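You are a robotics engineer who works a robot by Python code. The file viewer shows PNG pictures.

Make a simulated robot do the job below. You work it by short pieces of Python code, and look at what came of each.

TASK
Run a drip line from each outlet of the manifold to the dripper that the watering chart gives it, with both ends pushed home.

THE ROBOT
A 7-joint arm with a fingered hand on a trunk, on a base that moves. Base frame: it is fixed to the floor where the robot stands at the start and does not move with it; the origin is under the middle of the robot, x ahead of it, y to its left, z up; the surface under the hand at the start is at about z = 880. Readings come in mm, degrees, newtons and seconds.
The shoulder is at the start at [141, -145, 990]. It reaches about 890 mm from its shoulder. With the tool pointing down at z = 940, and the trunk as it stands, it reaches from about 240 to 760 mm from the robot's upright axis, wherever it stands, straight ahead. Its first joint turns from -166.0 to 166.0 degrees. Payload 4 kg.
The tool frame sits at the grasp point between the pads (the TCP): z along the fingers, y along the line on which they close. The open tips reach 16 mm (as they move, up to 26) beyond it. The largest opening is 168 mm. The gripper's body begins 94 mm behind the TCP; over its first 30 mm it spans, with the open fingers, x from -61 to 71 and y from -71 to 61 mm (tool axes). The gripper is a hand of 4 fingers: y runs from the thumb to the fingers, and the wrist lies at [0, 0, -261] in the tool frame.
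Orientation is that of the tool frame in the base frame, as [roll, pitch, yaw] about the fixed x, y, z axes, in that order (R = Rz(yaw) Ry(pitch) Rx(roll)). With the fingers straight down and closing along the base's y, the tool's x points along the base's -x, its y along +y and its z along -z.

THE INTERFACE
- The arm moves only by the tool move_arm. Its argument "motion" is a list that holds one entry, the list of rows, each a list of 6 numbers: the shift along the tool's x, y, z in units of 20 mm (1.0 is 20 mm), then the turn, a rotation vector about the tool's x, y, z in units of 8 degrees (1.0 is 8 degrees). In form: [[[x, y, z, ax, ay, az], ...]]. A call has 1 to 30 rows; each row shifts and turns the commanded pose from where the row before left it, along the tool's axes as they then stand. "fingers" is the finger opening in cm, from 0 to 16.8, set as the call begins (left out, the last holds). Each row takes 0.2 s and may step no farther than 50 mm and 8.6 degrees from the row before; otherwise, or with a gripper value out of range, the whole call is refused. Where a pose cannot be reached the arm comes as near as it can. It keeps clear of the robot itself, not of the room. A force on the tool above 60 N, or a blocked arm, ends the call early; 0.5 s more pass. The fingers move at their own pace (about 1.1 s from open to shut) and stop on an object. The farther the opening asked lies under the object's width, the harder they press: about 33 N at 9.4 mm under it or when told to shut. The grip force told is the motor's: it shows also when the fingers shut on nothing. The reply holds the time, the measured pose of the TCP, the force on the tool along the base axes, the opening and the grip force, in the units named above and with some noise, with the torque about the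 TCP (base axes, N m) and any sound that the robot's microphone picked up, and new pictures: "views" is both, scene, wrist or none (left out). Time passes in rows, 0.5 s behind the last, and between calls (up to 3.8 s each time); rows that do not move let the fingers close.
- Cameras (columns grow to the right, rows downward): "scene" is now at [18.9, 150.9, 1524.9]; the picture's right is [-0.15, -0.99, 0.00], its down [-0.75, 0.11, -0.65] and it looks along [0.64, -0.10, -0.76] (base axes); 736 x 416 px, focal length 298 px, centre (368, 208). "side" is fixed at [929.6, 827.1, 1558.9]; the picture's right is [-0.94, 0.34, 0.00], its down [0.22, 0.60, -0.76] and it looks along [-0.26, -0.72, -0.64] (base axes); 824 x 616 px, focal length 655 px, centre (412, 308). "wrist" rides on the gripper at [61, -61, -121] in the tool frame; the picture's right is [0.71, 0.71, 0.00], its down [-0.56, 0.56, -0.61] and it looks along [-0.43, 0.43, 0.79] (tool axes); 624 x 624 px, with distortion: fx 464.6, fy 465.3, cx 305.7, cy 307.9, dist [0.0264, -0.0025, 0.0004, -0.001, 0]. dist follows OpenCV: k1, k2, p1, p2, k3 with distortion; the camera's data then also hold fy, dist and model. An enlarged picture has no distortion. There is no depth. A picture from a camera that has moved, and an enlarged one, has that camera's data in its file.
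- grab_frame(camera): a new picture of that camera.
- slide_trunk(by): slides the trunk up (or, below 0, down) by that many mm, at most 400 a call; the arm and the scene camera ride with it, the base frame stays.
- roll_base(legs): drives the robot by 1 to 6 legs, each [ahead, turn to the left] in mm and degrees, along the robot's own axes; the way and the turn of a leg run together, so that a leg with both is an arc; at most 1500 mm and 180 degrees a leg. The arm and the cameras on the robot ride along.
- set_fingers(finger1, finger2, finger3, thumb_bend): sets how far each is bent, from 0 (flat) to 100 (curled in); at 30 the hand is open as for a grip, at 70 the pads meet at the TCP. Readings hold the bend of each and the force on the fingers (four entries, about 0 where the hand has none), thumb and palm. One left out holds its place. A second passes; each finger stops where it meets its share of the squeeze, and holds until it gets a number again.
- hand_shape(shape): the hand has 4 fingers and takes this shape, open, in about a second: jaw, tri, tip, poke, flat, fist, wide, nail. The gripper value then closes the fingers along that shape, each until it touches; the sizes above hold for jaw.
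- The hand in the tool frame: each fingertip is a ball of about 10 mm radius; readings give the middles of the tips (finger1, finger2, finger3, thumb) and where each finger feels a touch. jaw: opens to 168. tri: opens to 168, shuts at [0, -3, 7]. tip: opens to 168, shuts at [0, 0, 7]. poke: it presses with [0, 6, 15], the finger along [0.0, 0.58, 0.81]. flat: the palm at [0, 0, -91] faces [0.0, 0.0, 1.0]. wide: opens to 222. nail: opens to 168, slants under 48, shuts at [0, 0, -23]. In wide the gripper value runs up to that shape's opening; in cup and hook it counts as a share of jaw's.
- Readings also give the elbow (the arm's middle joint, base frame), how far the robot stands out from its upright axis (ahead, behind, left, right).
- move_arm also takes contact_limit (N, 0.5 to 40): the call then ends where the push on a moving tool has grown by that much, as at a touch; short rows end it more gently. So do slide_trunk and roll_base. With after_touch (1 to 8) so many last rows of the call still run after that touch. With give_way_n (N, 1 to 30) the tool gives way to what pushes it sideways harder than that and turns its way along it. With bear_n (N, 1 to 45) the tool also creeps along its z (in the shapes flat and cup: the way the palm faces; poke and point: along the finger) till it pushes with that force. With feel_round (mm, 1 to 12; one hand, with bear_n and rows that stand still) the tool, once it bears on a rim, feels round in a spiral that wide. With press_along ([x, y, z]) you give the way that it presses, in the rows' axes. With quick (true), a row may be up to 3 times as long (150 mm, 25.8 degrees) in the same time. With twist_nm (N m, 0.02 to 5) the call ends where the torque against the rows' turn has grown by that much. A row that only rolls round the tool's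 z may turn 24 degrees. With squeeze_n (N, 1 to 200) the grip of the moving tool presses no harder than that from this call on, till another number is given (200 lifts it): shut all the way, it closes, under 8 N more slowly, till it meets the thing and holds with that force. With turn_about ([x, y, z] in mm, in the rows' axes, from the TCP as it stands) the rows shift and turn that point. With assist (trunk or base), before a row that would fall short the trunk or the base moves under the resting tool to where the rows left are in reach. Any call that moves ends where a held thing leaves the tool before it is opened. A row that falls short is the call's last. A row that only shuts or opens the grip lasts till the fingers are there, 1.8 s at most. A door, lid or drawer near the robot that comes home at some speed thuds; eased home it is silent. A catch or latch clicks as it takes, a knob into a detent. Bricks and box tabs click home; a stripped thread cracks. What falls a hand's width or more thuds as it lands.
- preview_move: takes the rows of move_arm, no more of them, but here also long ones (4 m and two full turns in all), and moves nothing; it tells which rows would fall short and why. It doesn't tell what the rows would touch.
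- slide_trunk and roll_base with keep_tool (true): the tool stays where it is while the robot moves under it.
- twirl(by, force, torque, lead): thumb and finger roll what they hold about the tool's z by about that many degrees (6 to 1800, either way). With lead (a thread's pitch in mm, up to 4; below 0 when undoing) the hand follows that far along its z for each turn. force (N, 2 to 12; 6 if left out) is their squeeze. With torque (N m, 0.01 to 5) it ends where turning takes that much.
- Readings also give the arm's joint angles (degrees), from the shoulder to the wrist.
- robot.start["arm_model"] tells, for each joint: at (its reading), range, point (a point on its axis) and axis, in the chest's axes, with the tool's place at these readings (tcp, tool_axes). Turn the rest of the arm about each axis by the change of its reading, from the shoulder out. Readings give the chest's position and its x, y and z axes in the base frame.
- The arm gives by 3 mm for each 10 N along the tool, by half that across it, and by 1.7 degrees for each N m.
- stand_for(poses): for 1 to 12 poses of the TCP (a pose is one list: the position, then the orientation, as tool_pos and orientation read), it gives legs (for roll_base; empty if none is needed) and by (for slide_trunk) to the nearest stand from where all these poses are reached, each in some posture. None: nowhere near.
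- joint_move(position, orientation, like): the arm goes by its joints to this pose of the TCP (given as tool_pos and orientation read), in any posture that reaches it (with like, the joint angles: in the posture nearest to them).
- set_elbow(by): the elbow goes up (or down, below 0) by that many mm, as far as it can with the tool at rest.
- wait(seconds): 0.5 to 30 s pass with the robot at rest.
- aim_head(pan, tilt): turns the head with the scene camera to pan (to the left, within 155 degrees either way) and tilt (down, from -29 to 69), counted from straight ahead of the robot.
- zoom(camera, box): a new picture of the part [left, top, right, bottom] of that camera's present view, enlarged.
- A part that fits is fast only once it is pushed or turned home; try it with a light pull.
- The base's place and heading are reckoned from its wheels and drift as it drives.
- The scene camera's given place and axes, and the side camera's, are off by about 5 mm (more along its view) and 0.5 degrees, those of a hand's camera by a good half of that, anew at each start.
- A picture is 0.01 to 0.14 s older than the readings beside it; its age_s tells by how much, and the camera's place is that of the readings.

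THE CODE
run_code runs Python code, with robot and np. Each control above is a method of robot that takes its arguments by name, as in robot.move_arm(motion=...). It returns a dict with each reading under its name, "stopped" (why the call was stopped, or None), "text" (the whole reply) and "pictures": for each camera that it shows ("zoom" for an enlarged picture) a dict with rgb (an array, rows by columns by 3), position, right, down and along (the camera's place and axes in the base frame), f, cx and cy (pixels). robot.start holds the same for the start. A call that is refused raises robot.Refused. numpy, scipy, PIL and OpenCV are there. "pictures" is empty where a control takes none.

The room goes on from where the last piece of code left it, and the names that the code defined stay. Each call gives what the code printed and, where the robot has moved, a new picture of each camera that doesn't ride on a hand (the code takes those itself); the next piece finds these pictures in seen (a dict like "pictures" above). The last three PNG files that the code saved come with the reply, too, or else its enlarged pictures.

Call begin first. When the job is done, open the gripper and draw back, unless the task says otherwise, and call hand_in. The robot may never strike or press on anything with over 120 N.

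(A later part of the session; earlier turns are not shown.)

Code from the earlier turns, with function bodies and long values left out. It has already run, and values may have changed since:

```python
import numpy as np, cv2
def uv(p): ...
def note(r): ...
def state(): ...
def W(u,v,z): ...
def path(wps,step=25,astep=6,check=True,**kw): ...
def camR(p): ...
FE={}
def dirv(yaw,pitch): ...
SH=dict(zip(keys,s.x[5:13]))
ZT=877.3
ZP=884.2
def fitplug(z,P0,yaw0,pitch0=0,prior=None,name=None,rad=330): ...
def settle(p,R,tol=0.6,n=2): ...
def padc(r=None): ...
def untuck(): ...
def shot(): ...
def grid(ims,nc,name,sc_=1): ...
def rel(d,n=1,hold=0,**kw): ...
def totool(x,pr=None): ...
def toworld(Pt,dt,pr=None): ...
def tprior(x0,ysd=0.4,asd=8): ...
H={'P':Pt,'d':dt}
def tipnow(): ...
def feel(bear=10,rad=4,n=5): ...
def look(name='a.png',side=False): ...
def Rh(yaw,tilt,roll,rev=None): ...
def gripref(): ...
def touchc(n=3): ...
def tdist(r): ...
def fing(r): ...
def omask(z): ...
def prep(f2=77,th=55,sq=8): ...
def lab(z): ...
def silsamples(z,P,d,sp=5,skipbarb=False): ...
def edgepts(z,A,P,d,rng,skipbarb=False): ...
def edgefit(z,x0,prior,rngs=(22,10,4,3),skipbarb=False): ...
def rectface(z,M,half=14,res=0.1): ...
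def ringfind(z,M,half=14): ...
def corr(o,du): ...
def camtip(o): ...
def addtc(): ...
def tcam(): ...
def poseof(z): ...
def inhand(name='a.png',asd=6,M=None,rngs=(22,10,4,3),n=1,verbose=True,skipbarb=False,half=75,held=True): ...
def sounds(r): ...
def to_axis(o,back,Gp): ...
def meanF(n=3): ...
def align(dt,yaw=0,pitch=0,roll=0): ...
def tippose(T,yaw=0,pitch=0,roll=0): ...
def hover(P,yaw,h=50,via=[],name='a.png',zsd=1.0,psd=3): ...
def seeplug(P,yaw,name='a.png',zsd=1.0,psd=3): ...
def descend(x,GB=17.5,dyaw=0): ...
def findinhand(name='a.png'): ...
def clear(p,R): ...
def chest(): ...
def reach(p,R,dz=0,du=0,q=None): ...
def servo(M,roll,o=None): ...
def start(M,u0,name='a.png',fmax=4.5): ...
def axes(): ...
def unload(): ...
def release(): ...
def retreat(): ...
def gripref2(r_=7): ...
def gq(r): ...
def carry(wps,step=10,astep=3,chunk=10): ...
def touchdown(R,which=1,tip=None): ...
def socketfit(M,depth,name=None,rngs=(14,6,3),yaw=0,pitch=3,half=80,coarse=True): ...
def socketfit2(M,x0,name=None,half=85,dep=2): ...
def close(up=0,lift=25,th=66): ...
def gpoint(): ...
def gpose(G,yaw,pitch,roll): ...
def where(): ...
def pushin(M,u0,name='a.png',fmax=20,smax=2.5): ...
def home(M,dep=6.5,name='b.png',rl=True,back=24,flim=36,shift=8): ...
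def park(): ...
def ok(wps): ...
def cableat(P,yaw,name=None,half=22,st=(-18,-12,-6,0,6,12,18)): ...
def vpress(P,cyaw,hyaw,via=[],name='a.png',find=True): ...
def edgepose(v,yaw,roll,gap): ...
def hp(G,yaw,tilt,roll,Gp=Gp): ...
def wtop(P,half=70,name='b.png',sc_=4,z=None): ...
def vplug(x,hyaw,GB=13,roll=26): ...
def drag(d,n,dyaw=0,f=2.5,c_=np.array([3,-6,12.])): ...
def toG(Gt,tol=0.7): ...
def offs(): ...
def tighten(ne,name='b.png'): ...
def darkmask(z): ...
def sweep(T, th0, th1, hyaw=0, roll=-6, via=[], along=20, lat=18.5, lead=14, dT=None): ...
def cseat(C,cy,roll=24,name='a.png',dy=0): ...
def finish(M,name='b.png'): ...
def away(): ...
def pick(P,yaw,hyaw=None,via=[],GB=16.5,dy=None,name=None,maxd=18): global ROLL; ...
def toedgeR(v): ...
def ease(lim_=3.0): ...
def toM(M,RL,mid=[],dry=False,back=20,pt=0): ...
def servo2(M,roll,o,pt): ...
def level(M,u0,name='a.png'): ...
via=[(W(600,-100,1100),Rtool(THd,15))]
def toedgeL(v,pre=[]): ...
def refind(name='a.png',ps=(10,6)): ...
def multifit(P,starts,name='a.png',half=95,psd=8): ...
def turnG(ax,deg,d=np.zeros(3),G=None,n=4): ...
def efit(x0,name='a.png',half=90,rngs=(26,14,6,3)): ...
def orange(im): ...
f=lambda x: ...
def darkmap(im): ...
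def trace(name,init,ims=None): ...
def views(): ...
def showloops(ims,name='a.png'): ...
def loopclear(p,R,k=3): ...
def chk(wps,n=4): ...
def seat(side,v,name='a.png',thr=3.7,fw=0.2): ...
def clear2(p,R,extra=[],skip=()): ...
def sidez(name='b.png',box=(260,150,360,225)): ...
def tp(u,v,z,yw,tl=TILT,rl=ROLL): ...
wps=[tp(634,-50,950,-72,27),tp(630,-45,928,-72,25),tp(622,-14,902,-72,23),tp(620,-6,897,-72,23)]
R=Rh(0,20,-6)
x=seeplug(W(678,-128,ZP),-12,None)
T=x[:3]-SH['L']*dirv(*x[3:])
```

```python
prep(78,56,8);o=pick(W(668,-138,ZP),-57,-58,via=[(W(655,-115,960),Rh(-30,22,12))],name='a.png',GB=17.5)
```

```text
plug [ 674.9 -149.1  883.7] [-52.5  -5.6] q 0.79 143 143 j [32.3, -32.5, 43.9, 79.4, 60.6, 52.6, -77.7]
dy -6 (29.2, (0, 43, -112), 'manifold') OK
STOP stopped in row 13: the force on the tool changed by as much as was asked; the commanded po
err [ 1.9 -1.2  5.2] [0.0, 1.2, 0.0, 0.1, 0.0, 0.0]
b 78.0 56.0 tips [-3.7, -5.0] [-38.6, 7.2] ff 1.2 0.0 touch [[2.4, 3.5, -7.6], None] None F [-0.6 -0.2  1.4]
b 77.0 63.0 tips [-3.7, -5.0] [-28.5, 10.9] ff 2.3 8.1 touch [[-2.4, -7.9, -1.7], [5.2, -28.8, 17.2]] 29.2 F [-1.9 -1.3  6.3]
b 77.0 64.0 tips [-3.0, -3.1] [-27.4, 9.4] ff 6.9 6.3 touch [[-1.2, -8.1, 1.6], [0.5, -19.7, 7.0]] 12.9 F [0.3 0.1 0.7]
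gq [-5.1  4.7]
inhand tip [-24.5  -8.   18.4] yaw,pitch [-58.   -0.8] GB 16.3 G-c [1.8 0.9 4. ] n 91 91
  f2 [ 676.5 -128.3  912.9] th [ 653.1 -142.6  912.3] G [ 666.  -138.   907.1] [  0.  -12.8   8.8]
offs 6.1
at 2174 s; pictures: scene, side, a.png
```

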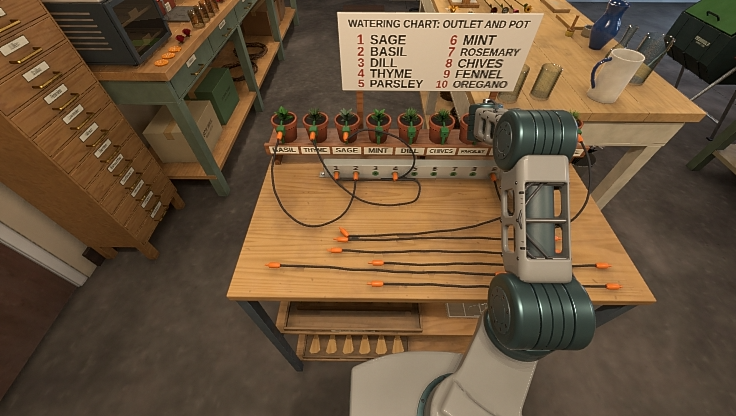

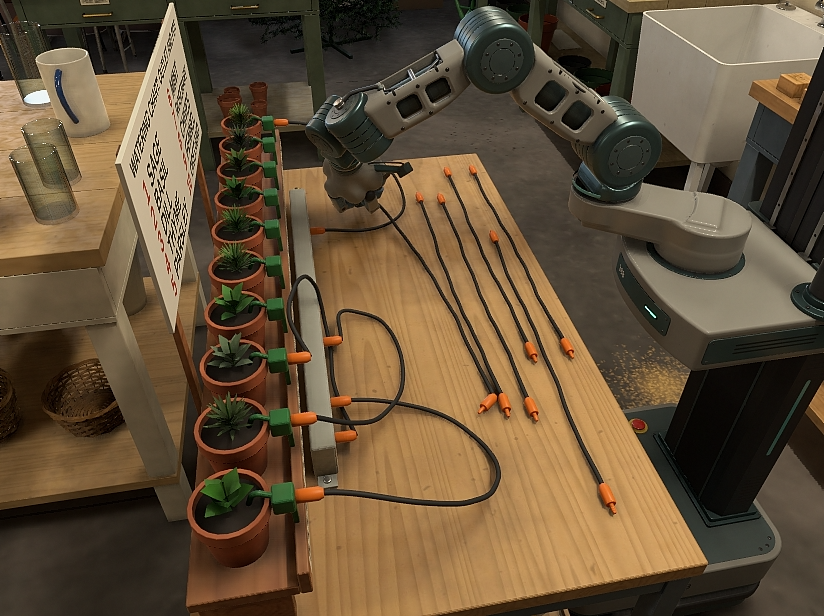

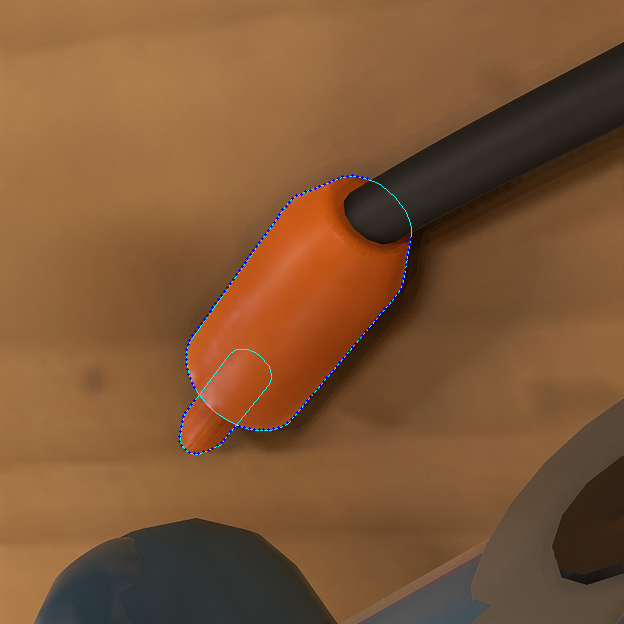

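```python
v=-138
wps=[gpose(W(700,-138,945),-70,0,-3),gpose(W(750,v,962),-84,0,-28),gpose(W(776,v,949),-87,0,-30)]
if chk(wps): r=carry(wps,chunk=8);print(gq(r))
if gq(r)[1]<8.5: ne=seat(-1,v,fw=0.0)
```

```text
((34.9, (0, 46, -38), 'manifold'), (41, 'c9', (40, 0, -39)))
    ((32.5, (0, 46, -38), 'drip'), (79, 'c9', (40, 0, -39)))
    ((8.4, (0, 46, -38), 'drip'), (79, 'c9', (40, 0, -39)))
OK
  c [ 703.1 -162.6  940.3] ff 6.7 6.4 13.7 [-4.9  4.9] F [-0.4  0.1  0.4]
  c [ 734.7 -163.3  955.7] ff 6.7 6.4 14.1 [-5.5  3.9] F [-1.5 -0.8 -0.8]
  c [ 778.6 -165.6  949.2] ff 6.2 6.1 13.0 [-5.5  5.4] F [-0.6 -0.7 -0.6]
[-5.5  5.4]
inhand tip [-24.9  -8.5  17.2] yaw,pitch [-89.9   2.3] GB 15.7 G-c [1.5 1.3 4.1] n 96 96
STOP stopped in row 8: the force on the tool changed by as much as was asked; the commanded pos
b 77.0 64.0 tips [-3.0, -3.1] [-26.7, 9.1] ff 6.6 6.2 touch [[-2.7, -7.9, 2.3], [0.7, -18.9, 6.9]] 12.4 F [-0.9 -0.2  0.4]
  f2 [ 785.  -135.   956.3] th [ 770.  -135.9  934.3] G [ 782.1 -137.9  941.2] [  0.  -12.6   9.2]
inhand tip [-25.   -9.3  16.3] yaw,pitch [-89.7   1.3] GB 16.5 G-c [1.4 0.5 4. ] n 98 97
    [  0.  -13.5   7.8] 6.2 14.8 97 [-89.7   1.3] ff 6.5 3.9 [-3.1 -0.1  5.4]
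    [  0.  -13.9   6.8] 5.2 15.1 98 [-89.4   1.4] ff 7.2 3.6 [-2.5  0.6  5.3]
    [  0.  -14.4   6.1] 4.3 15.5 91 [-89.3   1.4] ff 7.4 3.2 [-1.1 -0.9  5.3]
    [  0.  -15.2   4.3] 1.8 16.3 95 [-89.2   1.3] ff 7.4 2.8 [-0.8  0.5  6.2]
at 2194 s; pictures: scene, side, a.png
```

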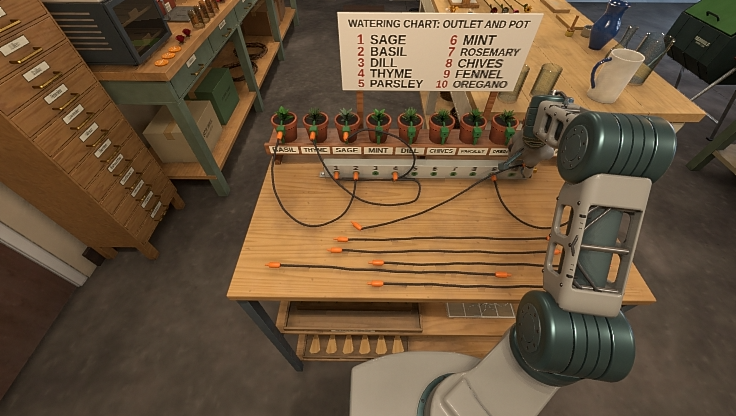

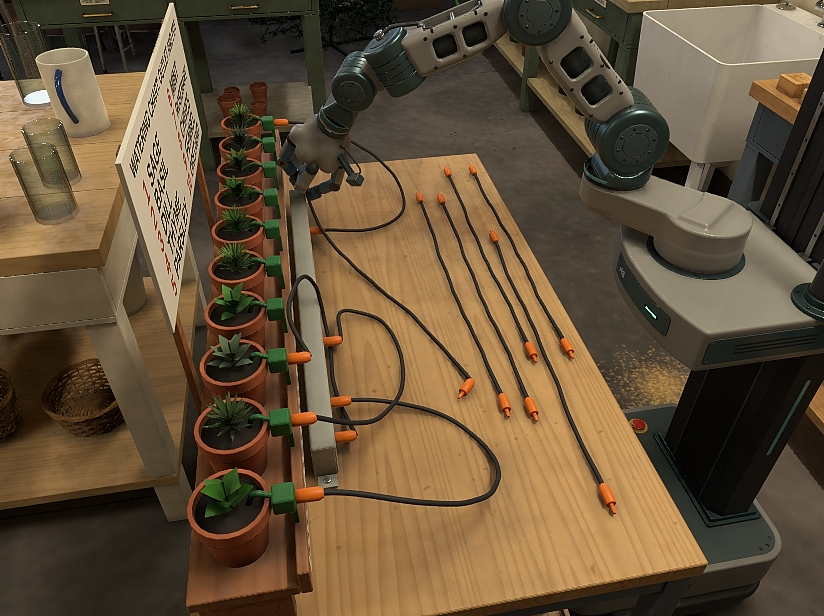

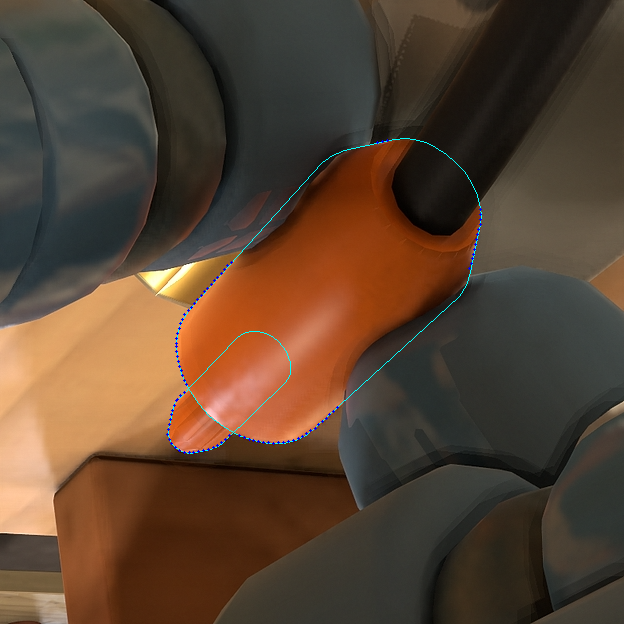

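```python
ease();o=tighten(ne);print(H['d'])
```

```text
eased [-0.8 -0.4  4.5]
b 77.0 64.0 tips [-5.0, -5.3] [-28.0, 8.8] ff 7.1 4.3 touch [[0.3, -9.7, -2.6], [-1.0, -22.4, 5.1]] 14.9 F [ 0.5 -0.2  3.2]
b 77.0 66.0 tips [-4.3, -4.9] [-26.8, 12.7] ff 6.0 4.0 touch [[-0.2, -10.3, -2.3], [-0.9, -22.5, 5.8]] 14.7 F [-1.6 -0.2  3.3]
b 77.0 66.0 tips [-3.3, -5.2] [-23.9, 11.1] ff 11.9 12.7 touch [[-0.8, -8.0, -2.4], [-0.4, -20.1, 6.4]] 15.0 F [-2.1  0.2  1.4]
b 77.0 66.0 tips [-3.3, -5.2] [-23.9, 11.1] ff 11.9 12.1 touch [[-0.7, -7.8, -1.1], [-0.2, -19.8, 4.8]] 13.4 F [-0.4  0.6 -0.7]
b 77.0 66.0 tips [-1.9, -4.7] [-23.9, 11.1] ff 12.1 12.1 touch [[-0.7, -8.0, -0.9], [0.4, -20.7, 4.8]] 14.0 F [-0.4 -0.6 -0.2]
inhand tip [-26.3  -8.   14.1] yaw,pitch [-87.8   2.6] GB 17.3 G-c [ 0.8 -0.3  2.7] n 88 86
  f2 [ 781.  -135.8  964.8] th [ 768.7 -138.6  940.9] G [ 775.3 -137.8  950.9] [  0.  -13.4   5.2]
gq [-6.1  3.8] offs 1.4
[-0.9  0.2  0.3]
at 2204 s; pictures: scene, side, b.png
```

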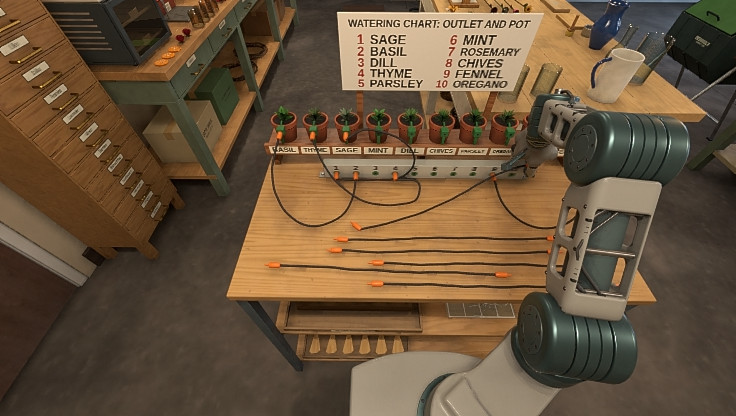

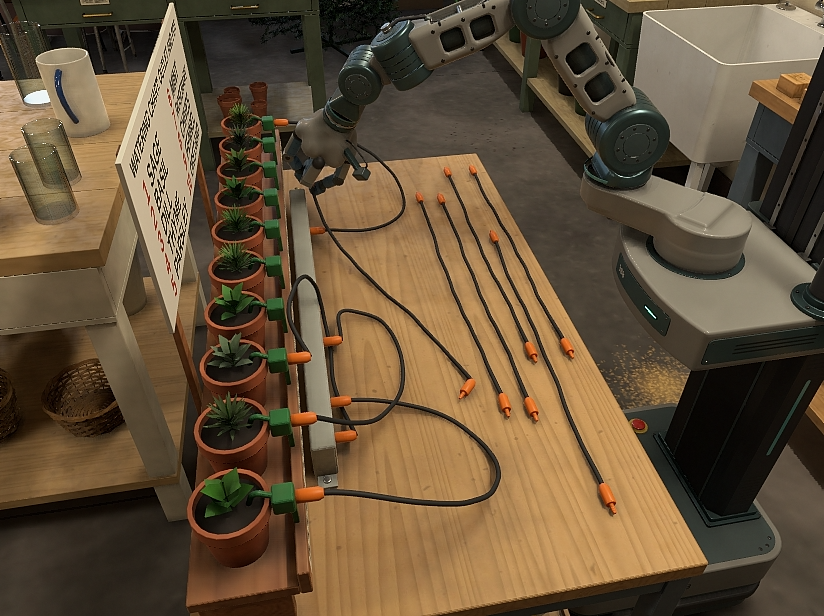

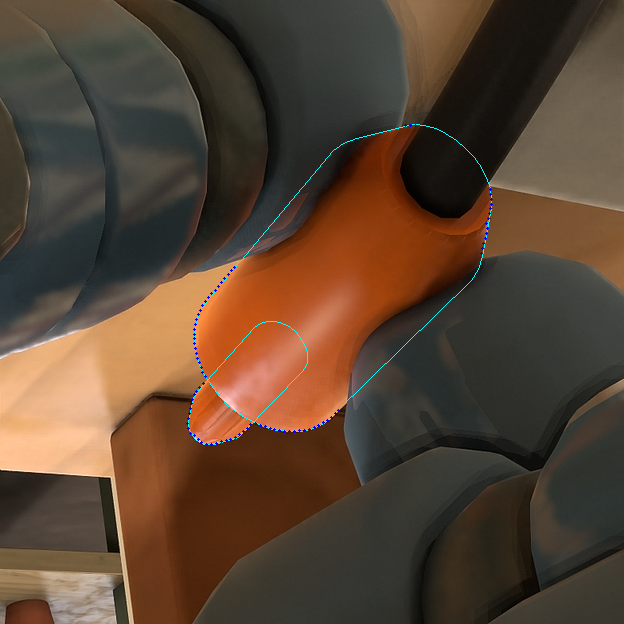

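```python
M=FE['D9'];RL=8
mid=[gpose(W(735,-140,985),-75,0,-15),gpose(W(715,-160,1020),-25,0,RL/2)]
chk(mid+[tippose(M+W(-42,0,4),0,0,RL),tippose(M+W(12,0,0),0,0,RL)])
o=toM(M,RL,mid)
```

```text
((13.7, (0, 46, -38), 'drip'), (84, 'c9', (-40, 0, -42)))
    ((42.7, (0, 46, -38), 'drip'), (83, 'c9', (0, -24, 11)))
    ((51.6, (-40, 0, -42), 'drip'), (64, 'c9', (0, -40, -15)))
    ((8.9, (-16, 0, -25), 'drip'), (61, 'c9', (0, -40, -15)))
OK
[(34.9, (0, 46, -38), 'drip'), (78.8, (0, 46, -38), 'drip'), (51.6, (-40, 0, -42), 'drip'), (32.3, (-28, 0, -33), 'drip'), (8.9, (-16, 0, -25), 'drip')] OK
  c [ 741.7 -168.4  990.4] ff 11.7 11.9 12.3 [-6.7  3.4] F [-0.2  0.9  0.5]
  c [ 741.9 -172.5 1011.2] ff 11.8 11.8 12.3 [-7.1  3.1] F [-0.4  0.3  0.4]
  c [ 766.7 -171.  1021.9] ff 11.7 11.7 11.8 [-6.6  3.6] F [ 0.5  0.1 -0.2]
  c [ 807.3 -171.4 1017. ] ff 11.8 11.6 12.7 [-6.   3.2] F [0.3 0.9 0. ]
inhand tip [-27.3 -10.1  11.3] yaw,pitch [-3.7  6.3] GB 17.1 G-c [0.7 0.1 2.9] n 87 87
 hole-M [-0.  -1.  -0.6] 0.89 tip-hole [-20.1  -0.2   3.3]
at 2214 s; pictures: scene, side, b.png
```

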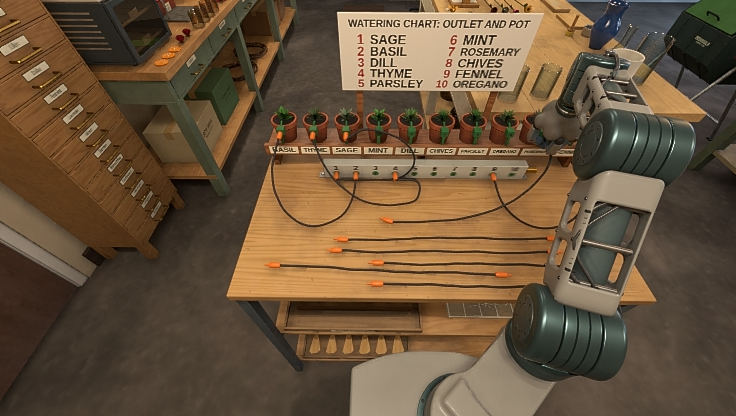

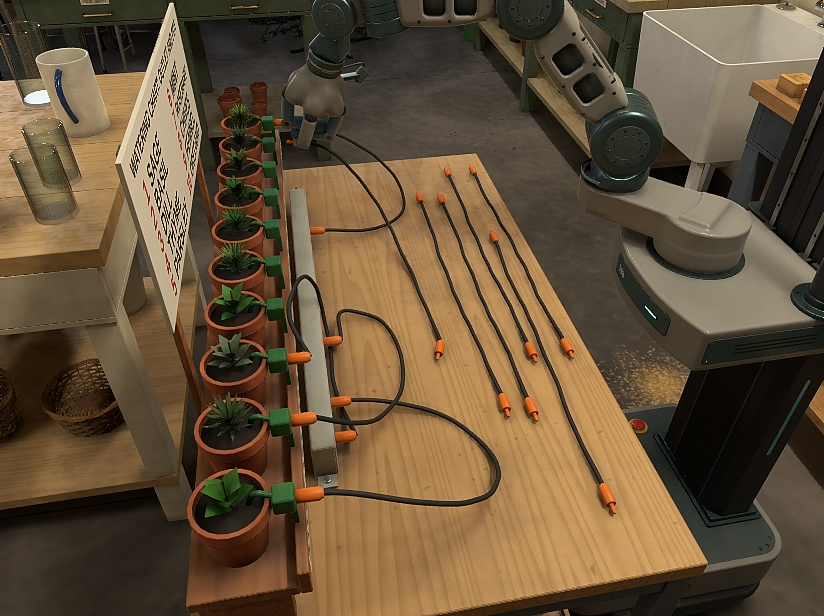

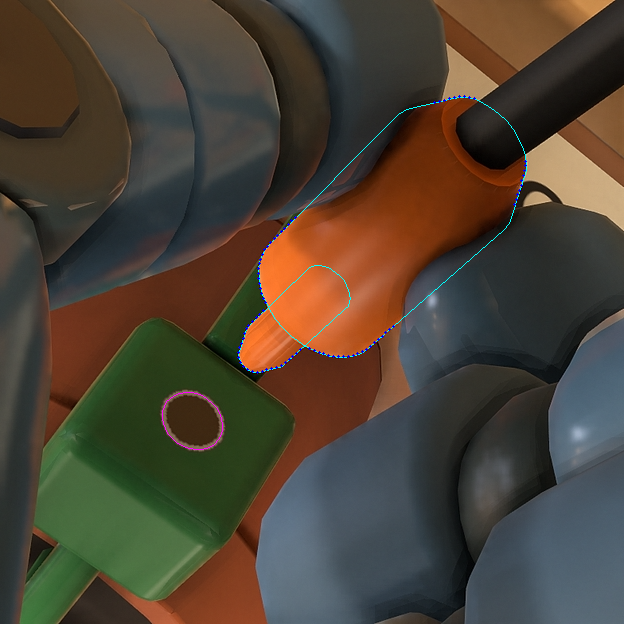

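```python
print(ok([tippose(M+W(-16,0,0),0,4,RL),tippose(M+W(30,0,0),0,4,RL)]))
def pushin(M,u0,name='a.png',fmax=20,smax=1.6):
    ims=[];snap=False
    r=rel(W(3.0-u0,0,0),12,contact_limit=5);fing(r)
    o=inhand(None,M=M,rngs=(10,4,3),skipbarb=True,verbose=False);ims.append(o['im']);dep=uv(o['tip']-M);print('  depth',dep,o['x'][3:]);c0=camtip(o)
    if r['stopped'] and dep[0]<1.2:
        grid(ims,2,name);raise RuntimeError('missed the hole')
    for i in range(12):
        r=rel(W(1.6,0,0),2,hold=3);F=uv(np.array(r.get('mean force',r['contact_force'])));sn=sounds(r)
        if any('snap' in s_ for s_ in sn): snap=True
        try: o2=inhand(None,M=M,rngs=(12,4,3),skipbarb=True,verbose=False)
        except RuntimeError as e: print('  fit lost',e,F,sn);break
        if o2['nq']<25: print('  fit poor',F,sn);break
        o=o2;dep=uv(o['tip']-M);sl=uv(camR(o['z'])@(camtip(o)-c0))
        print('  depth',dep,'slip',sl,o['x'][3:],'F',F,'ff',r['finger forces'][:2],gq(r),sn,o['nq'])
        if np.hypot(F[1],F[2])>1.5: rel(W(0,np.clip(0.3*F[1],-1,1),np.clip(0.3*F[2],-1,1)),1)
        if snap or F[0]<-fmax or (sl[0]<-smax and dep[0]>6) or sl[0]<-smax-2.5 or r['finger forces'][0]>2: break
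    ims.append(o['im']);grid(ims,2,name);return o,dep[0],snap
o,u0=servo2(M,RL,o,4);o,dep=level(M,u0,name='b.png')
if dep>2.5: o,dep,snap=pushin(M,2.0); print(dep,snap)
```

```text
OK
inhand tip [-27.8 -11.8   8.3] yaw,pitch [-2.9 10.1] GB 16.9 G-c [0.3 0.1 2.1] n 103 102
 hole-M [-0.   0.  -1.2] 0.9 tip-hole [-17.9  -0.7   4. ]
  tip-hole [-8.3 -1.1  1.2] 0.86 122 [-4.  12.7]
  tip-hole [-4.  -0.4  1.5] 0.71 116 [-4.5 14.5]
b 76.0 66.0 tips [-0.4, -3.6] [-23.9, 11.1] ff 11.3 11.2 touch [[0.0, -6.4, -1.5], [-0.1, -18.4, 6.2]] 14.3 F [-2.6  1.6 -2.2]
  depth [ 3.3 -0.9  0.4] [-4.4 12.8] 69 [-2.5  0.6 -1.3]
  depth [ 3.3 -0.8 -1.1] [-3.4 10. ] 69 [-3.5  1.  -2.5]
  depth [ 3.1  0.8 -0.9] [-2.   8.1] 78 [-5.5  1.9 -2.1]
  depth [ 5.2  0.5 -1.7] [-0.2  1.9] 73 [-3.4  0.6 -1.4]
b 76.0 66.0 tips [-0.7, -2.5] [-23.9, 11.1] ff 11.5 10.9 touch [[0.2, -7.6, -0.1], [-0.1, -18.0, 5.6]] 11.9 F [-4.3  2.1 -2. ]
  depth [ 4.5 -1.4  0.6] [0.8 0.4]
  depth [ 6.  -0.  -0.5] slip [-0.1  0.5 -0.3] [2.2 0.1] F [-5.2  1.9 -2.1] ff [0.0, 12.2] [-6.2  2.5] [] 70
  depth [ 6.8 -0.2 -1.8] slip [-0.4  0.6 -0.6] [ 2.5 -0.7] F [-7.7  2.  -1.7] ff [0.0, 12.5] [-6.5  2.1] [] 67
  depth [ 7.6 -0.  -0.2] slip [-0.6  0.4 -0.3] [2.  0.3] F [-9.1  1.6 -1.8] ff [0.0, 12.3] [-6.3  3.9] [] 71
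  depth [ 8.2  0.4 -0.3] slip [-1.   0.3  0.2] [2.1 0.5] F [-10.4   1.3  -1.7] ff [0.0, 12.6] [-5.9  3. ] [] 65
  fit poor [-3.1 -1.  -0.9] []
8.203084080884041 False
at 2247 s; pictures: scene, side, b.png, a.png
```

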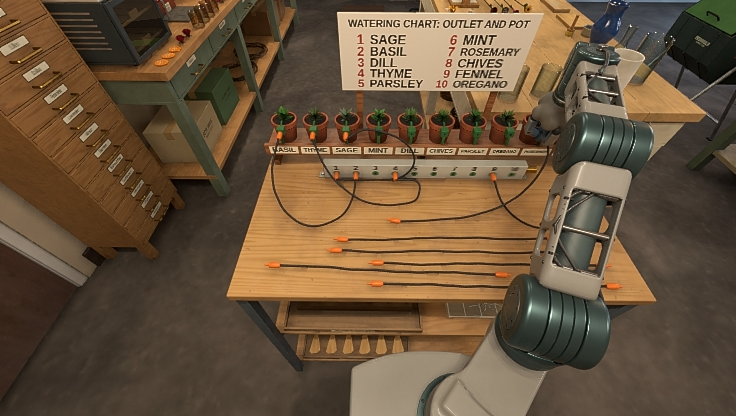

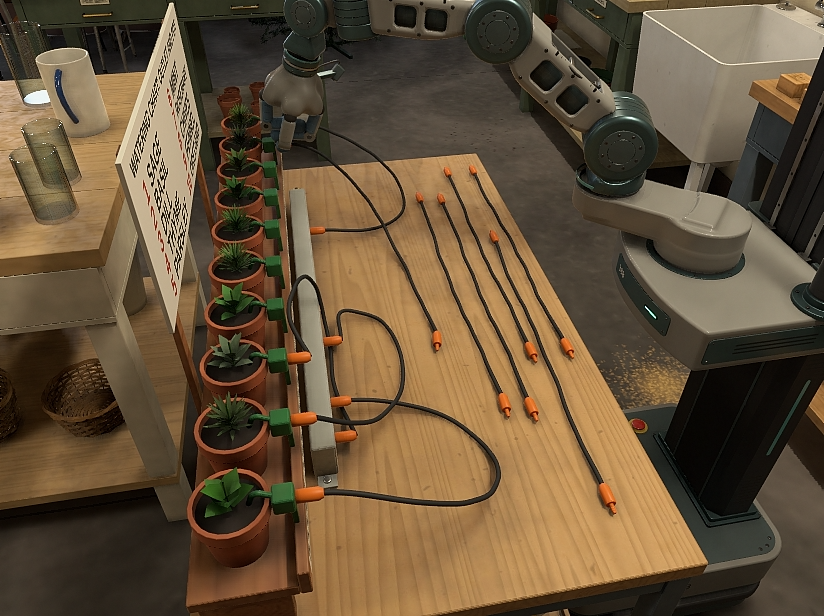

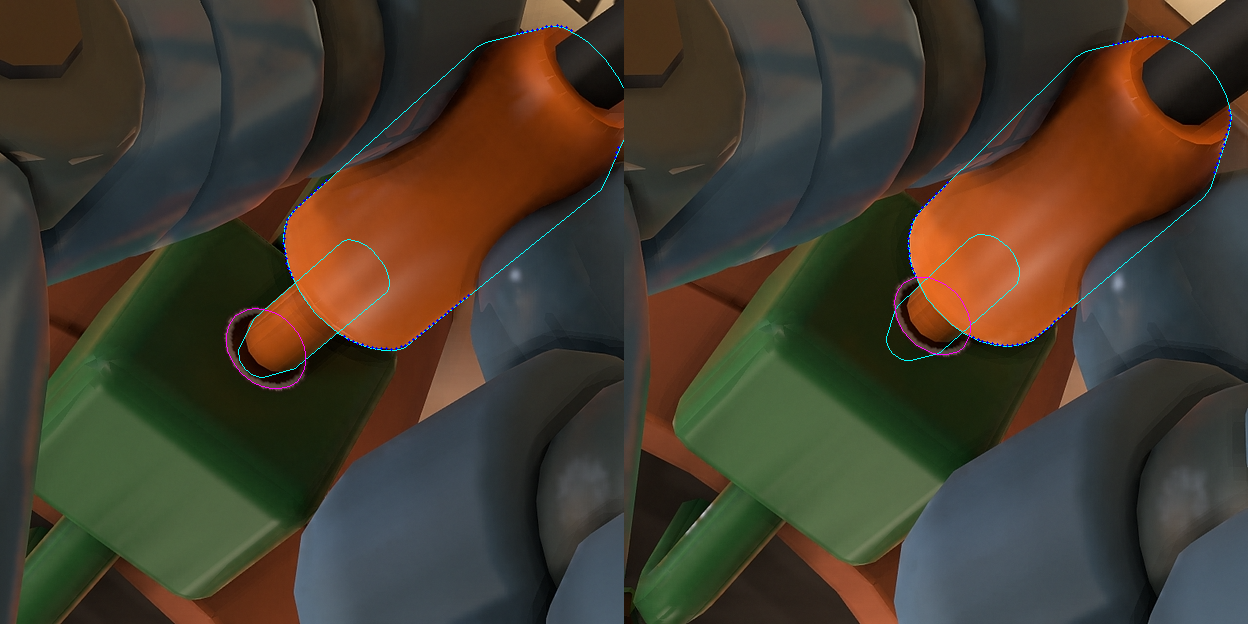

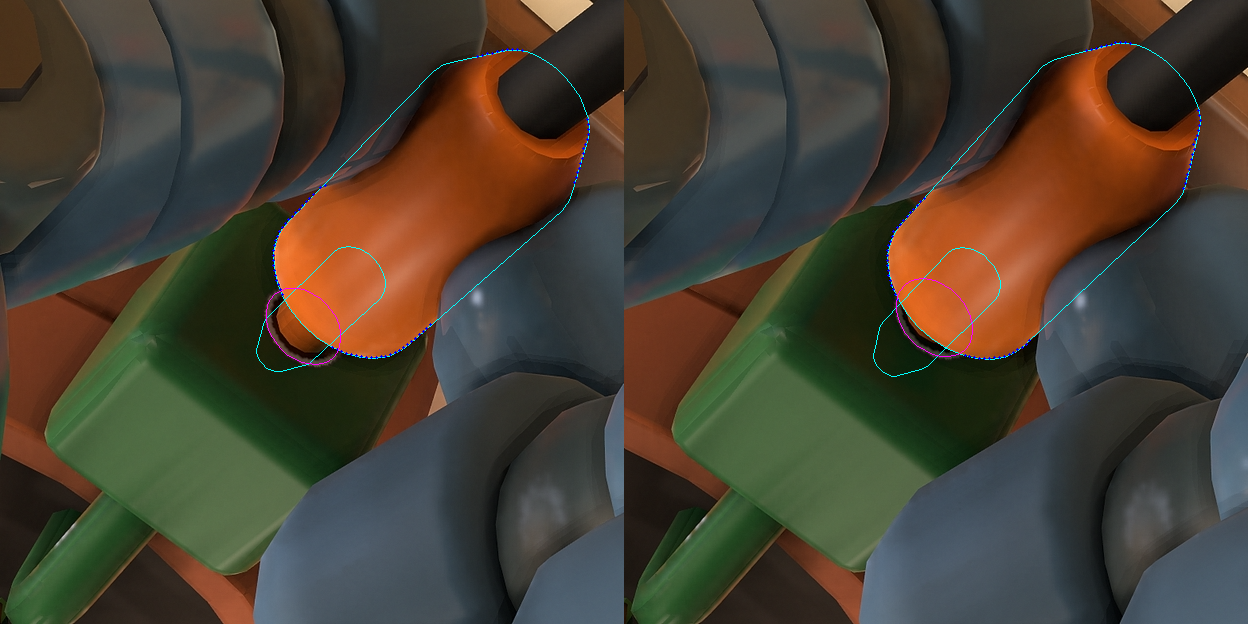

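```python
fing(state());snap=home(M,8,shift=12)
```

```text
b 77.0 67.0 tips [-2.1, -4.3] [-21.6, 10.0] ff 7.6 8.9 touch [[0.4, -6.7, -2.7], [-0.3, -18.3, 6.0]] 14.5 F [-2.6 -0.7 -1.8]
socket: face-M [-2.4 -0.6 -1. ] yaw,pitch [0.3 1.5] n 120 119
  to taper [-0.6 -3.3 -0.6]
b 76.0 68.0 tips [-1.6, -3.1] [-22.2, 11.1] ff 9.9 11.1 touch [[-2.4, -6.8, 0.5], [-3.0, -17.4, 6.7]] 12.3 F [-1.6 -1.9  0.9]
   [ 0.2 -0.2  0.3] F [-7.5 -0.5  0.9] [0.0, 13.6] 12.4 []
   [ 1.  -1.   1.7] F [-14.2   0.9   1.8] [0.0, 17.0] 13.3 []
   [3.2 0.  1.9] F [-12.4   0.6  -0.1] [0.0, 15.1] 12.4 ['heard: snap']
   [ 3.5 -0.1  2.2] F [-14.1   0.9   0.5] [0.0, 16.1] 12.8 []
   [ 4.1 -1.   2.7] F [-16.1   0.9   0. ] [0.1, 16.8] 14.2 []
socket: face-M [ 0.2 -0.3 -0.6] yaw,pitch [-0.1  1.6] n 121 119
SNAP
at 2270 s; pictures: scene, side, b.png
```

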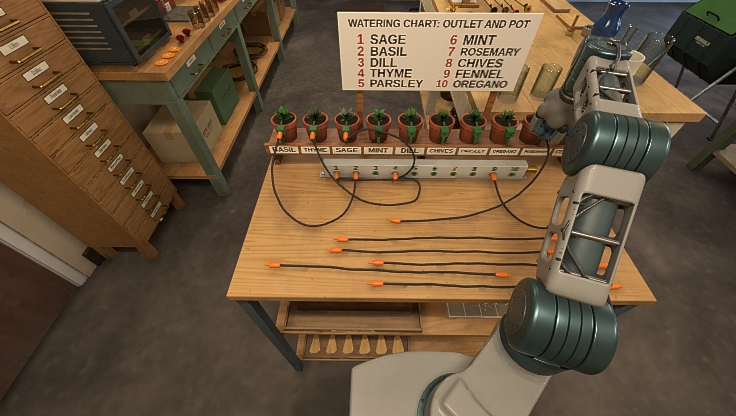

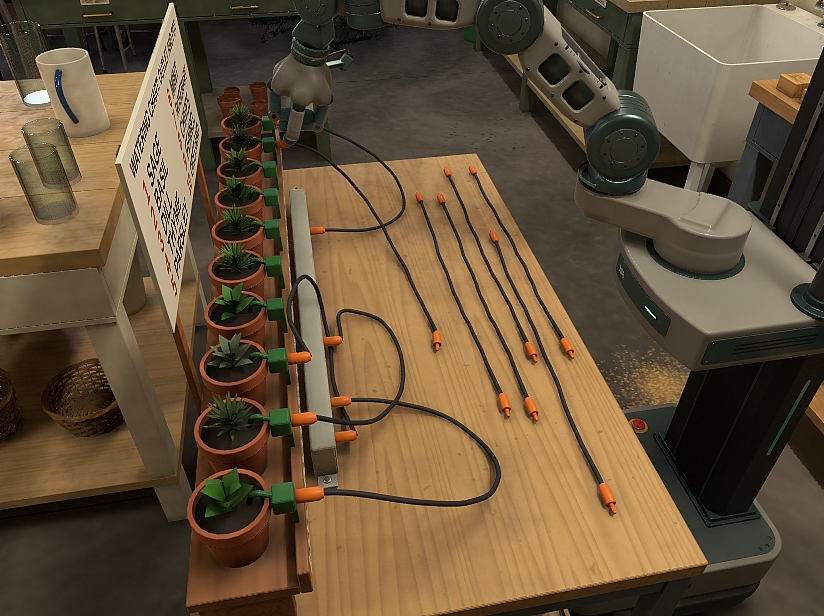

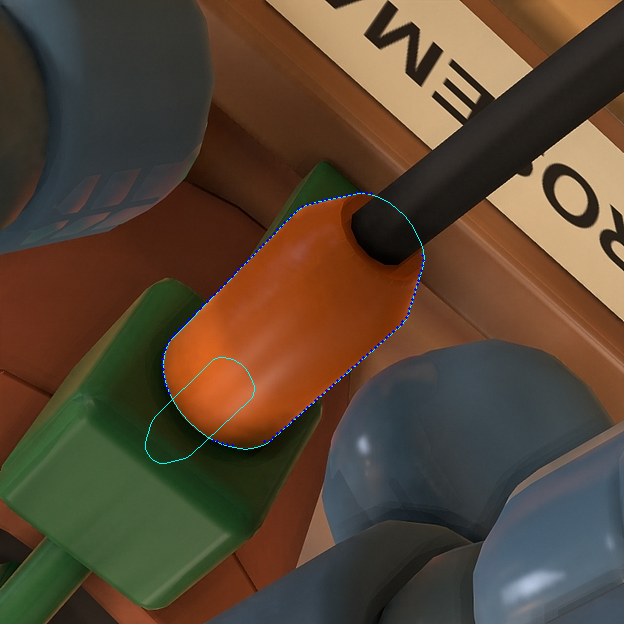

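```python
def away2(): rel(W(-6,0,16),3,contact_limit=5);rel(W(-40,5,25),4)
away2();park();z=look('a.png')
```

```text
at 2277 s; pictures: scene, side, a.png
```

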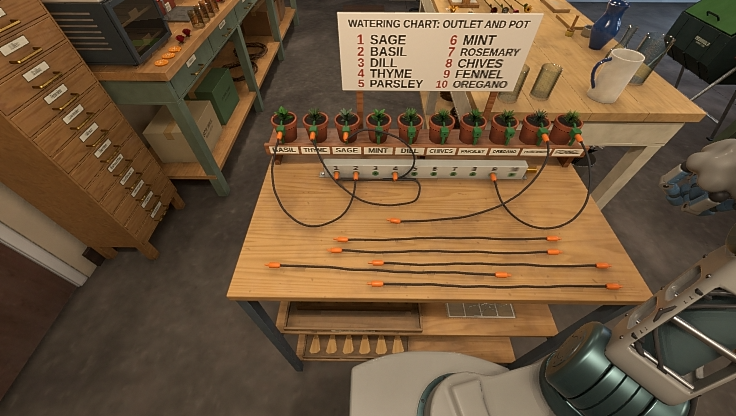

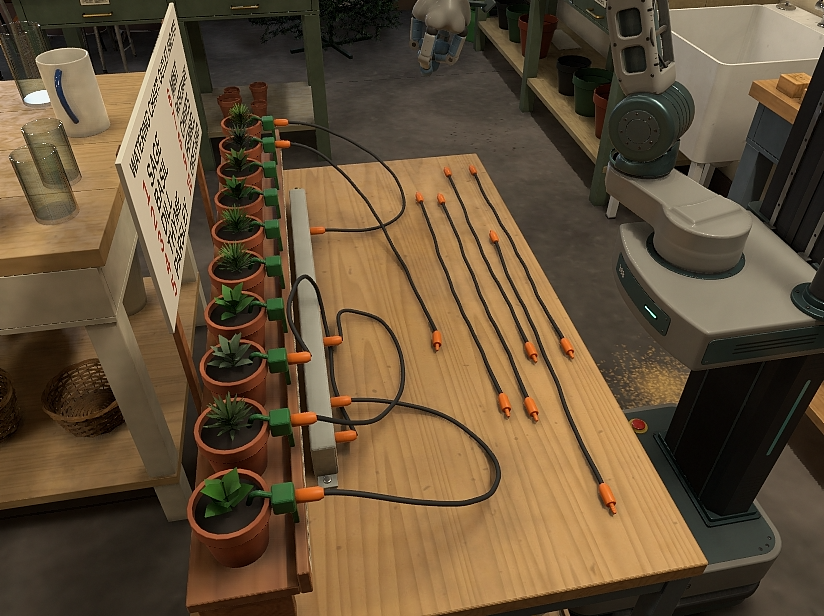

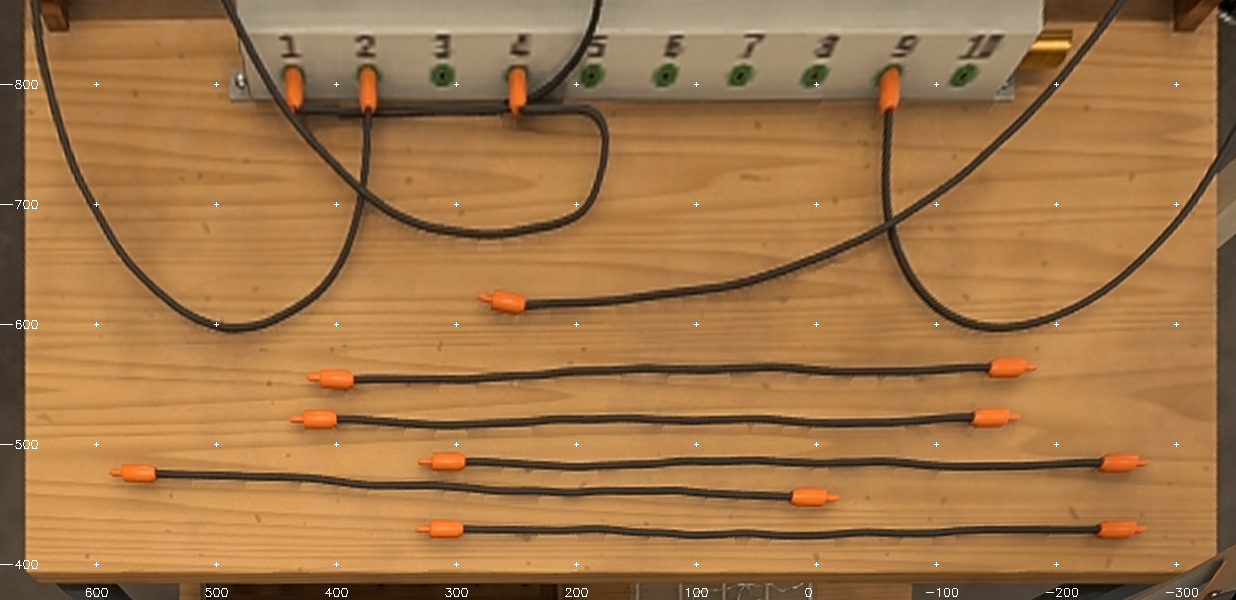

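```python
prep(78,56,8);o=pick(W(617,257,ZP),78,78,via=via+[(W(600,180,1000),Rh(50,20,15))],name='a.png')
```

```text
plug [617.5 269.6 883.9] [79.1  0.4] q 0.86 153 153 j [49.6, -88.2, 3.2, 138.6, 6.9, 4.8, -126.4]
dy -1 (146.9, (0, -58, -45), 'manifold') OK
STOP stopped in row 13: the force on the tool changed by as much as was asked; the commanded po
err [-1.9  0.1  4.1] [0.0, 1.1, 0.0, 0.1, 0.0, 0.0]
b 77.0 56.0 tips [-3.9, -4.9] [-39.3, 7.4] ff 1.1 0.0 touch [[2.7, 2.9, -6.0], None] None F [-0.5  0.6  1.1]
b 77.0 63.0 tips [-4.0, -4.4] [-29.0, 9.0] ff 3.4 7.7 touch [[-1.2, -9.0, 1.1], [4.2, -27.0, 15.2]] 23.5 F [ 1.3 -1.6  4.8]
b 77.0 64.0 tips [-3.1, -2.4] [-26.5, 9.1] ff 5.8 5.6 touch [[-0.2, -8.0, 2.9], [0.7, -20.0, 7.9]] 13.0 F [0.  0.5 0.1]
gq [-4.9  5.3]
inhand tip [-24.7  -8.3  19.5] yaw,pitch [77.5  1.2] GB 17.2 G-c [1.7 1.1 4.4] n 92 91
  f2 [598.7 257.4 910.8] th [624.3 252.2 910.8] G [613.1 257.3 903.7] [  0.  -12.4  10.7]
offs 7.6
at 2296 s; pictures: scene, side, a.png
```

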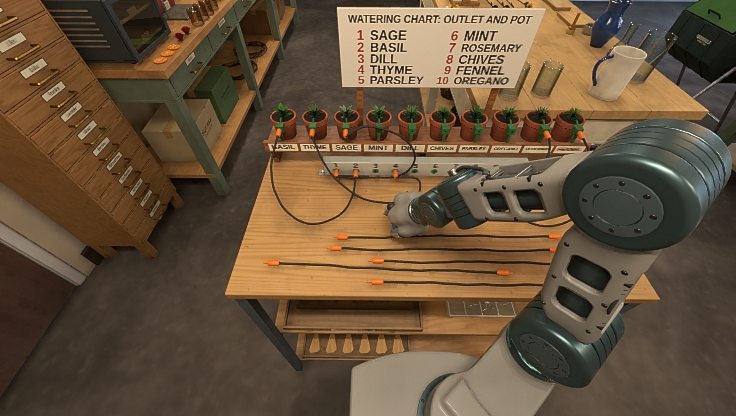

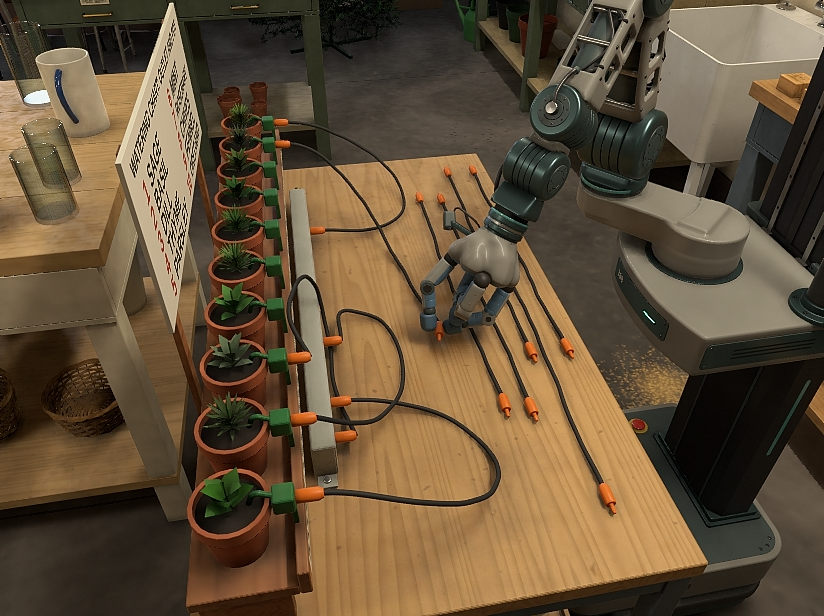

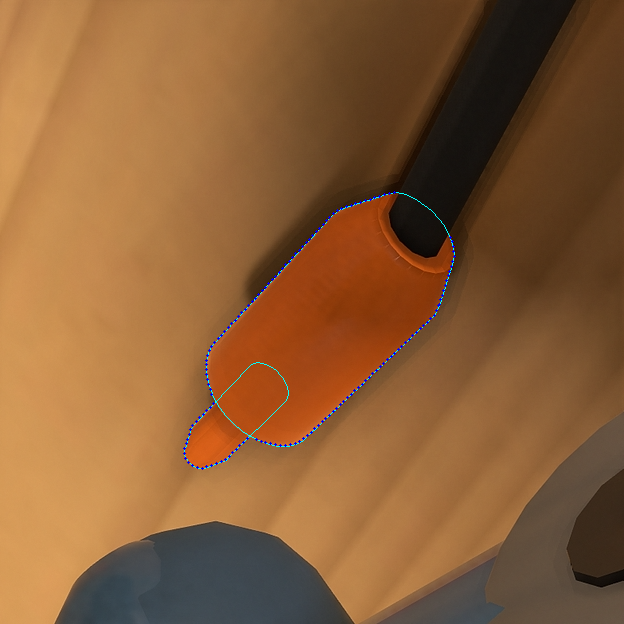

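```python
v=118
wps=[gpose(W(640,230,950),72,0,5),gpose(W(725,v+25,955),68,0,33),gpose(W(783,v,952),76,0,45)]
if chk(wps): r=carry(wps,chunk=8);print(gq(r))
if gq(r)[1]<8.5: ne=seat(1,v,thr=4.2,fw=0.15)
```

```text
((47.8, (0, 46, -38), 'table'), (47, 'c4', (0, -24, 11)))
    ((70.3, (0, 46, -38), 'table'), (56, 'c4', (0, -24, 11)))
    ((37.7, (-16, 0, -25), 'manifold'), (54, 'c1', (-40, 0, -42)))
OK
  c [655.3 246.9 951.1] ff 5.4 5.2 12.2 [-5.3  5.4] F [ 0.9  0.8 -0.7]
  c [712.6 187.2 955.1] ff 5.3 5.2 12.1 [-4.6  5.5] F [ 0.6  0.2 -0.2]
  c [772.6 148.8 954.3] ff 5.2 5.1 11.4 [-5.2  5.2] F [-0.2  0.2 -0.9]
  c [789.1 144.7 951.7] ff 5.1 5.2 11.9 [-4.8  5.7] F [ 0.5 -0.3  0.2]
[-4.8  5.7]
inhand tip [-24.6  -8.2  19.9] yaw,pitch [75.8  1. ] GB 17.2 G-c [1.8 1.1 4.7] n 90 88
STOP stopped in row 10: the force on the tool changed by as much as was asked; the commanded po
b 77.0 64.0 tips [-3.1, -2.4] [-26.2, 9.5] ff 5.2 5.6 touch [[0.1, -6.8, 2.5], [1.4, -19.3, 8.2]] 13.8 F [-0.2 -0.1  1.9]
  f2 [767.  118.  944.5] th [790.9 112.3 952.9] G [783.1 117.3 942. ] [  0.  -11.9  11.3]
inhand tip [-25.3 -10.9  16.3] yaw,pitch [77.   2.8] GB 17.1 G-c [ 1.2 -0.1  4. ] n 105 104
    [  0.  -14.6   8.4] 6.0 14.8 104 [77.   2.8] ff 2.6 3.2 [-1.1 -1.1  2.8]
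    [  0.  -15.1   6.8] 4.3 14.9 109 [77.2  3.7] ff 4.2 3.2 [-2.4 -0.   4.3]
    [  0.  -15.6   6. ] 3.4 15.3 108 [77.8  5.5] ff 3.7 2.7 [-1.6 -0.2  1.9]
at 2315 s; pictures: scene, side, a.png
```

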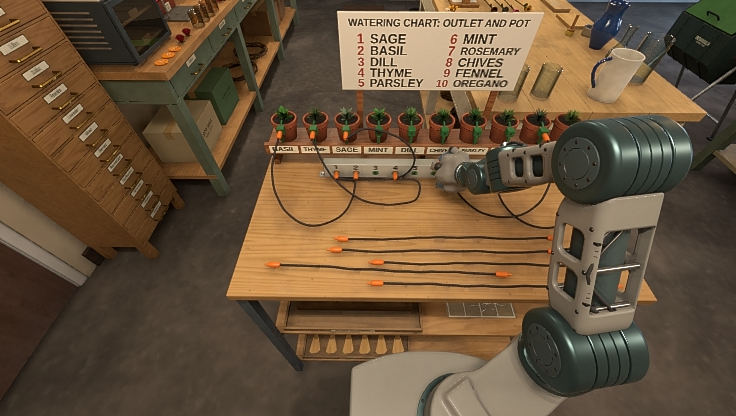

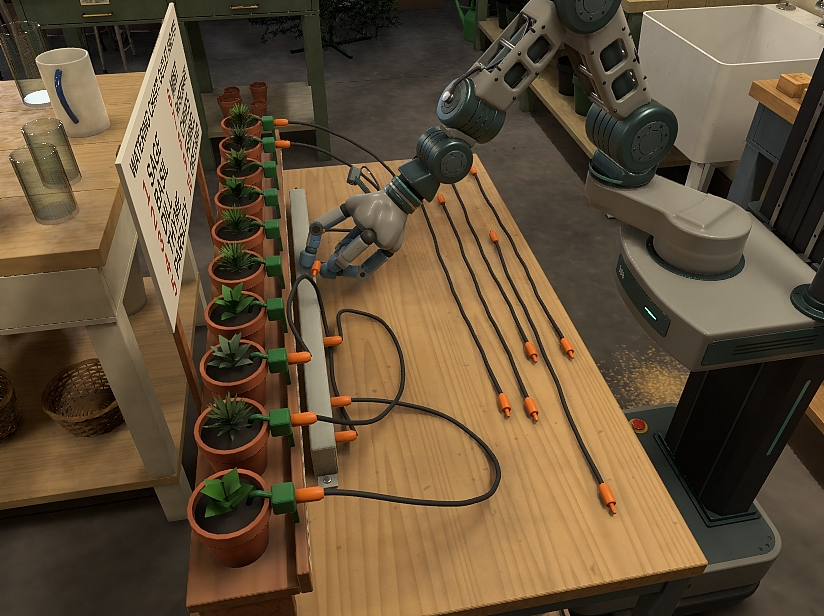

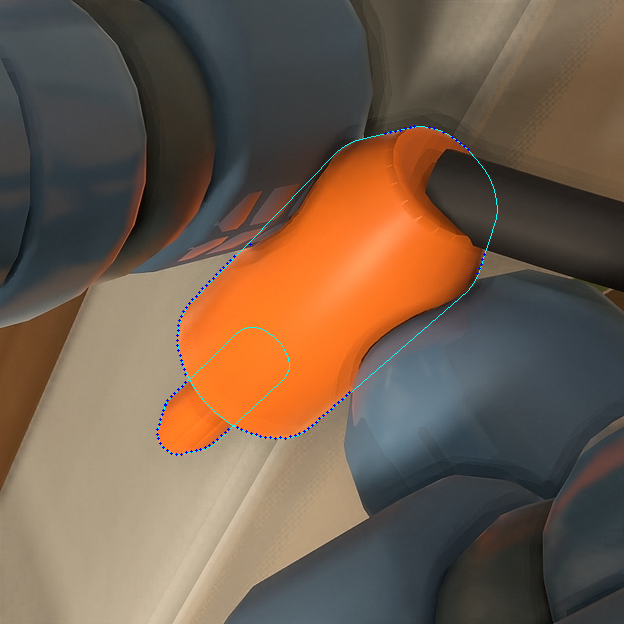

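```python
r=rel(-0.7*ne,1,hold=2);o=inhand(None,verbose=False,rngs=(14,6,3),held=False);print(offs(),o['nq']);fing(r)
if 0<offs()<3.6: ease();o=tighten(ne);print(H['d'])
```

```text
1.7 110
b 77.0 63.0 tips [-2.6, -3.6] [-29.1, 9.1] ff 3.4 2.5 touch [[-0.2, -9.9, -1.1], [0.0, -22.0, 5.9]] 14.0 F [-1.3  0.2  2.1]
eased [-1.6  0.1  1.4]
b 78.0 63.0 tips [-4.9, -6.6] [-29.1, 9.1] ff 4.5 3.5 touch [[1.0, -7.1, -7.3], [0.7, -23.8, 4.1]] 20.2 F [ 0.2 -0.3  0.4]
b 77.0 65.0 tips [-4.4, -4.8] [-27.9, 11.0] ff 3.0 5.0 touch [[0.2, -9.0, -2.9], [1.0, -23.1, 7.9]] 17.8 F [-0.8  0.1  2.6]
b 77.0 67.0 tips [-4.1, -4.3] [-26.2, 11.9] ff 5.7 8.2 touch [[0.0, -9.0, -0.2], [1.1, -22.5, 7.3]] 15.5 F [-1.5 -1.4  4.2]
b 77.0 67.0 tips [-2.7, -4.1] [-24.3, 12.1] ff 8.8 11.9 touch [[-0.4, -8.9, -0.2], [1.3, -20.1, 8.1]] 14.0 F [ 0.4 -1.2  3.7]
b 76.0 67.0 tips [-1.9, -3.7] [-24.0, 12.1] ff 10.5 11.2 touch [[-0.3, -7.4, -0.1], [-0.5, -18.8, 5.3]] 12.6 F [0.6 0.2 0.4]
b 76.0 67.0 tips [-1.9, -3.7] [-24.0, 12.1] ff 10.8 11.0 touch [[0.2, -6.5, 0.7], [-0.2, -19.9, 4.7]] 14.0 F [ 0.6  0.3 -0.2]
inhand tip [-26.6  -8.5  12.8] yaw,pitch [80.2  4.2] GB 16.5 G-c [0.9 0.4 3.4] n 96 95
  f2 [764.  119.8 951.7] th [790.2 114.9 957. ] G [778.5 117.7 953.1] [  0.  -12.9   6.1]
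gq [-4.6  4.4] offs 1.6
[-1.   0.2  0.2]
at 2326 s; pictures: scene, side, b.png
```

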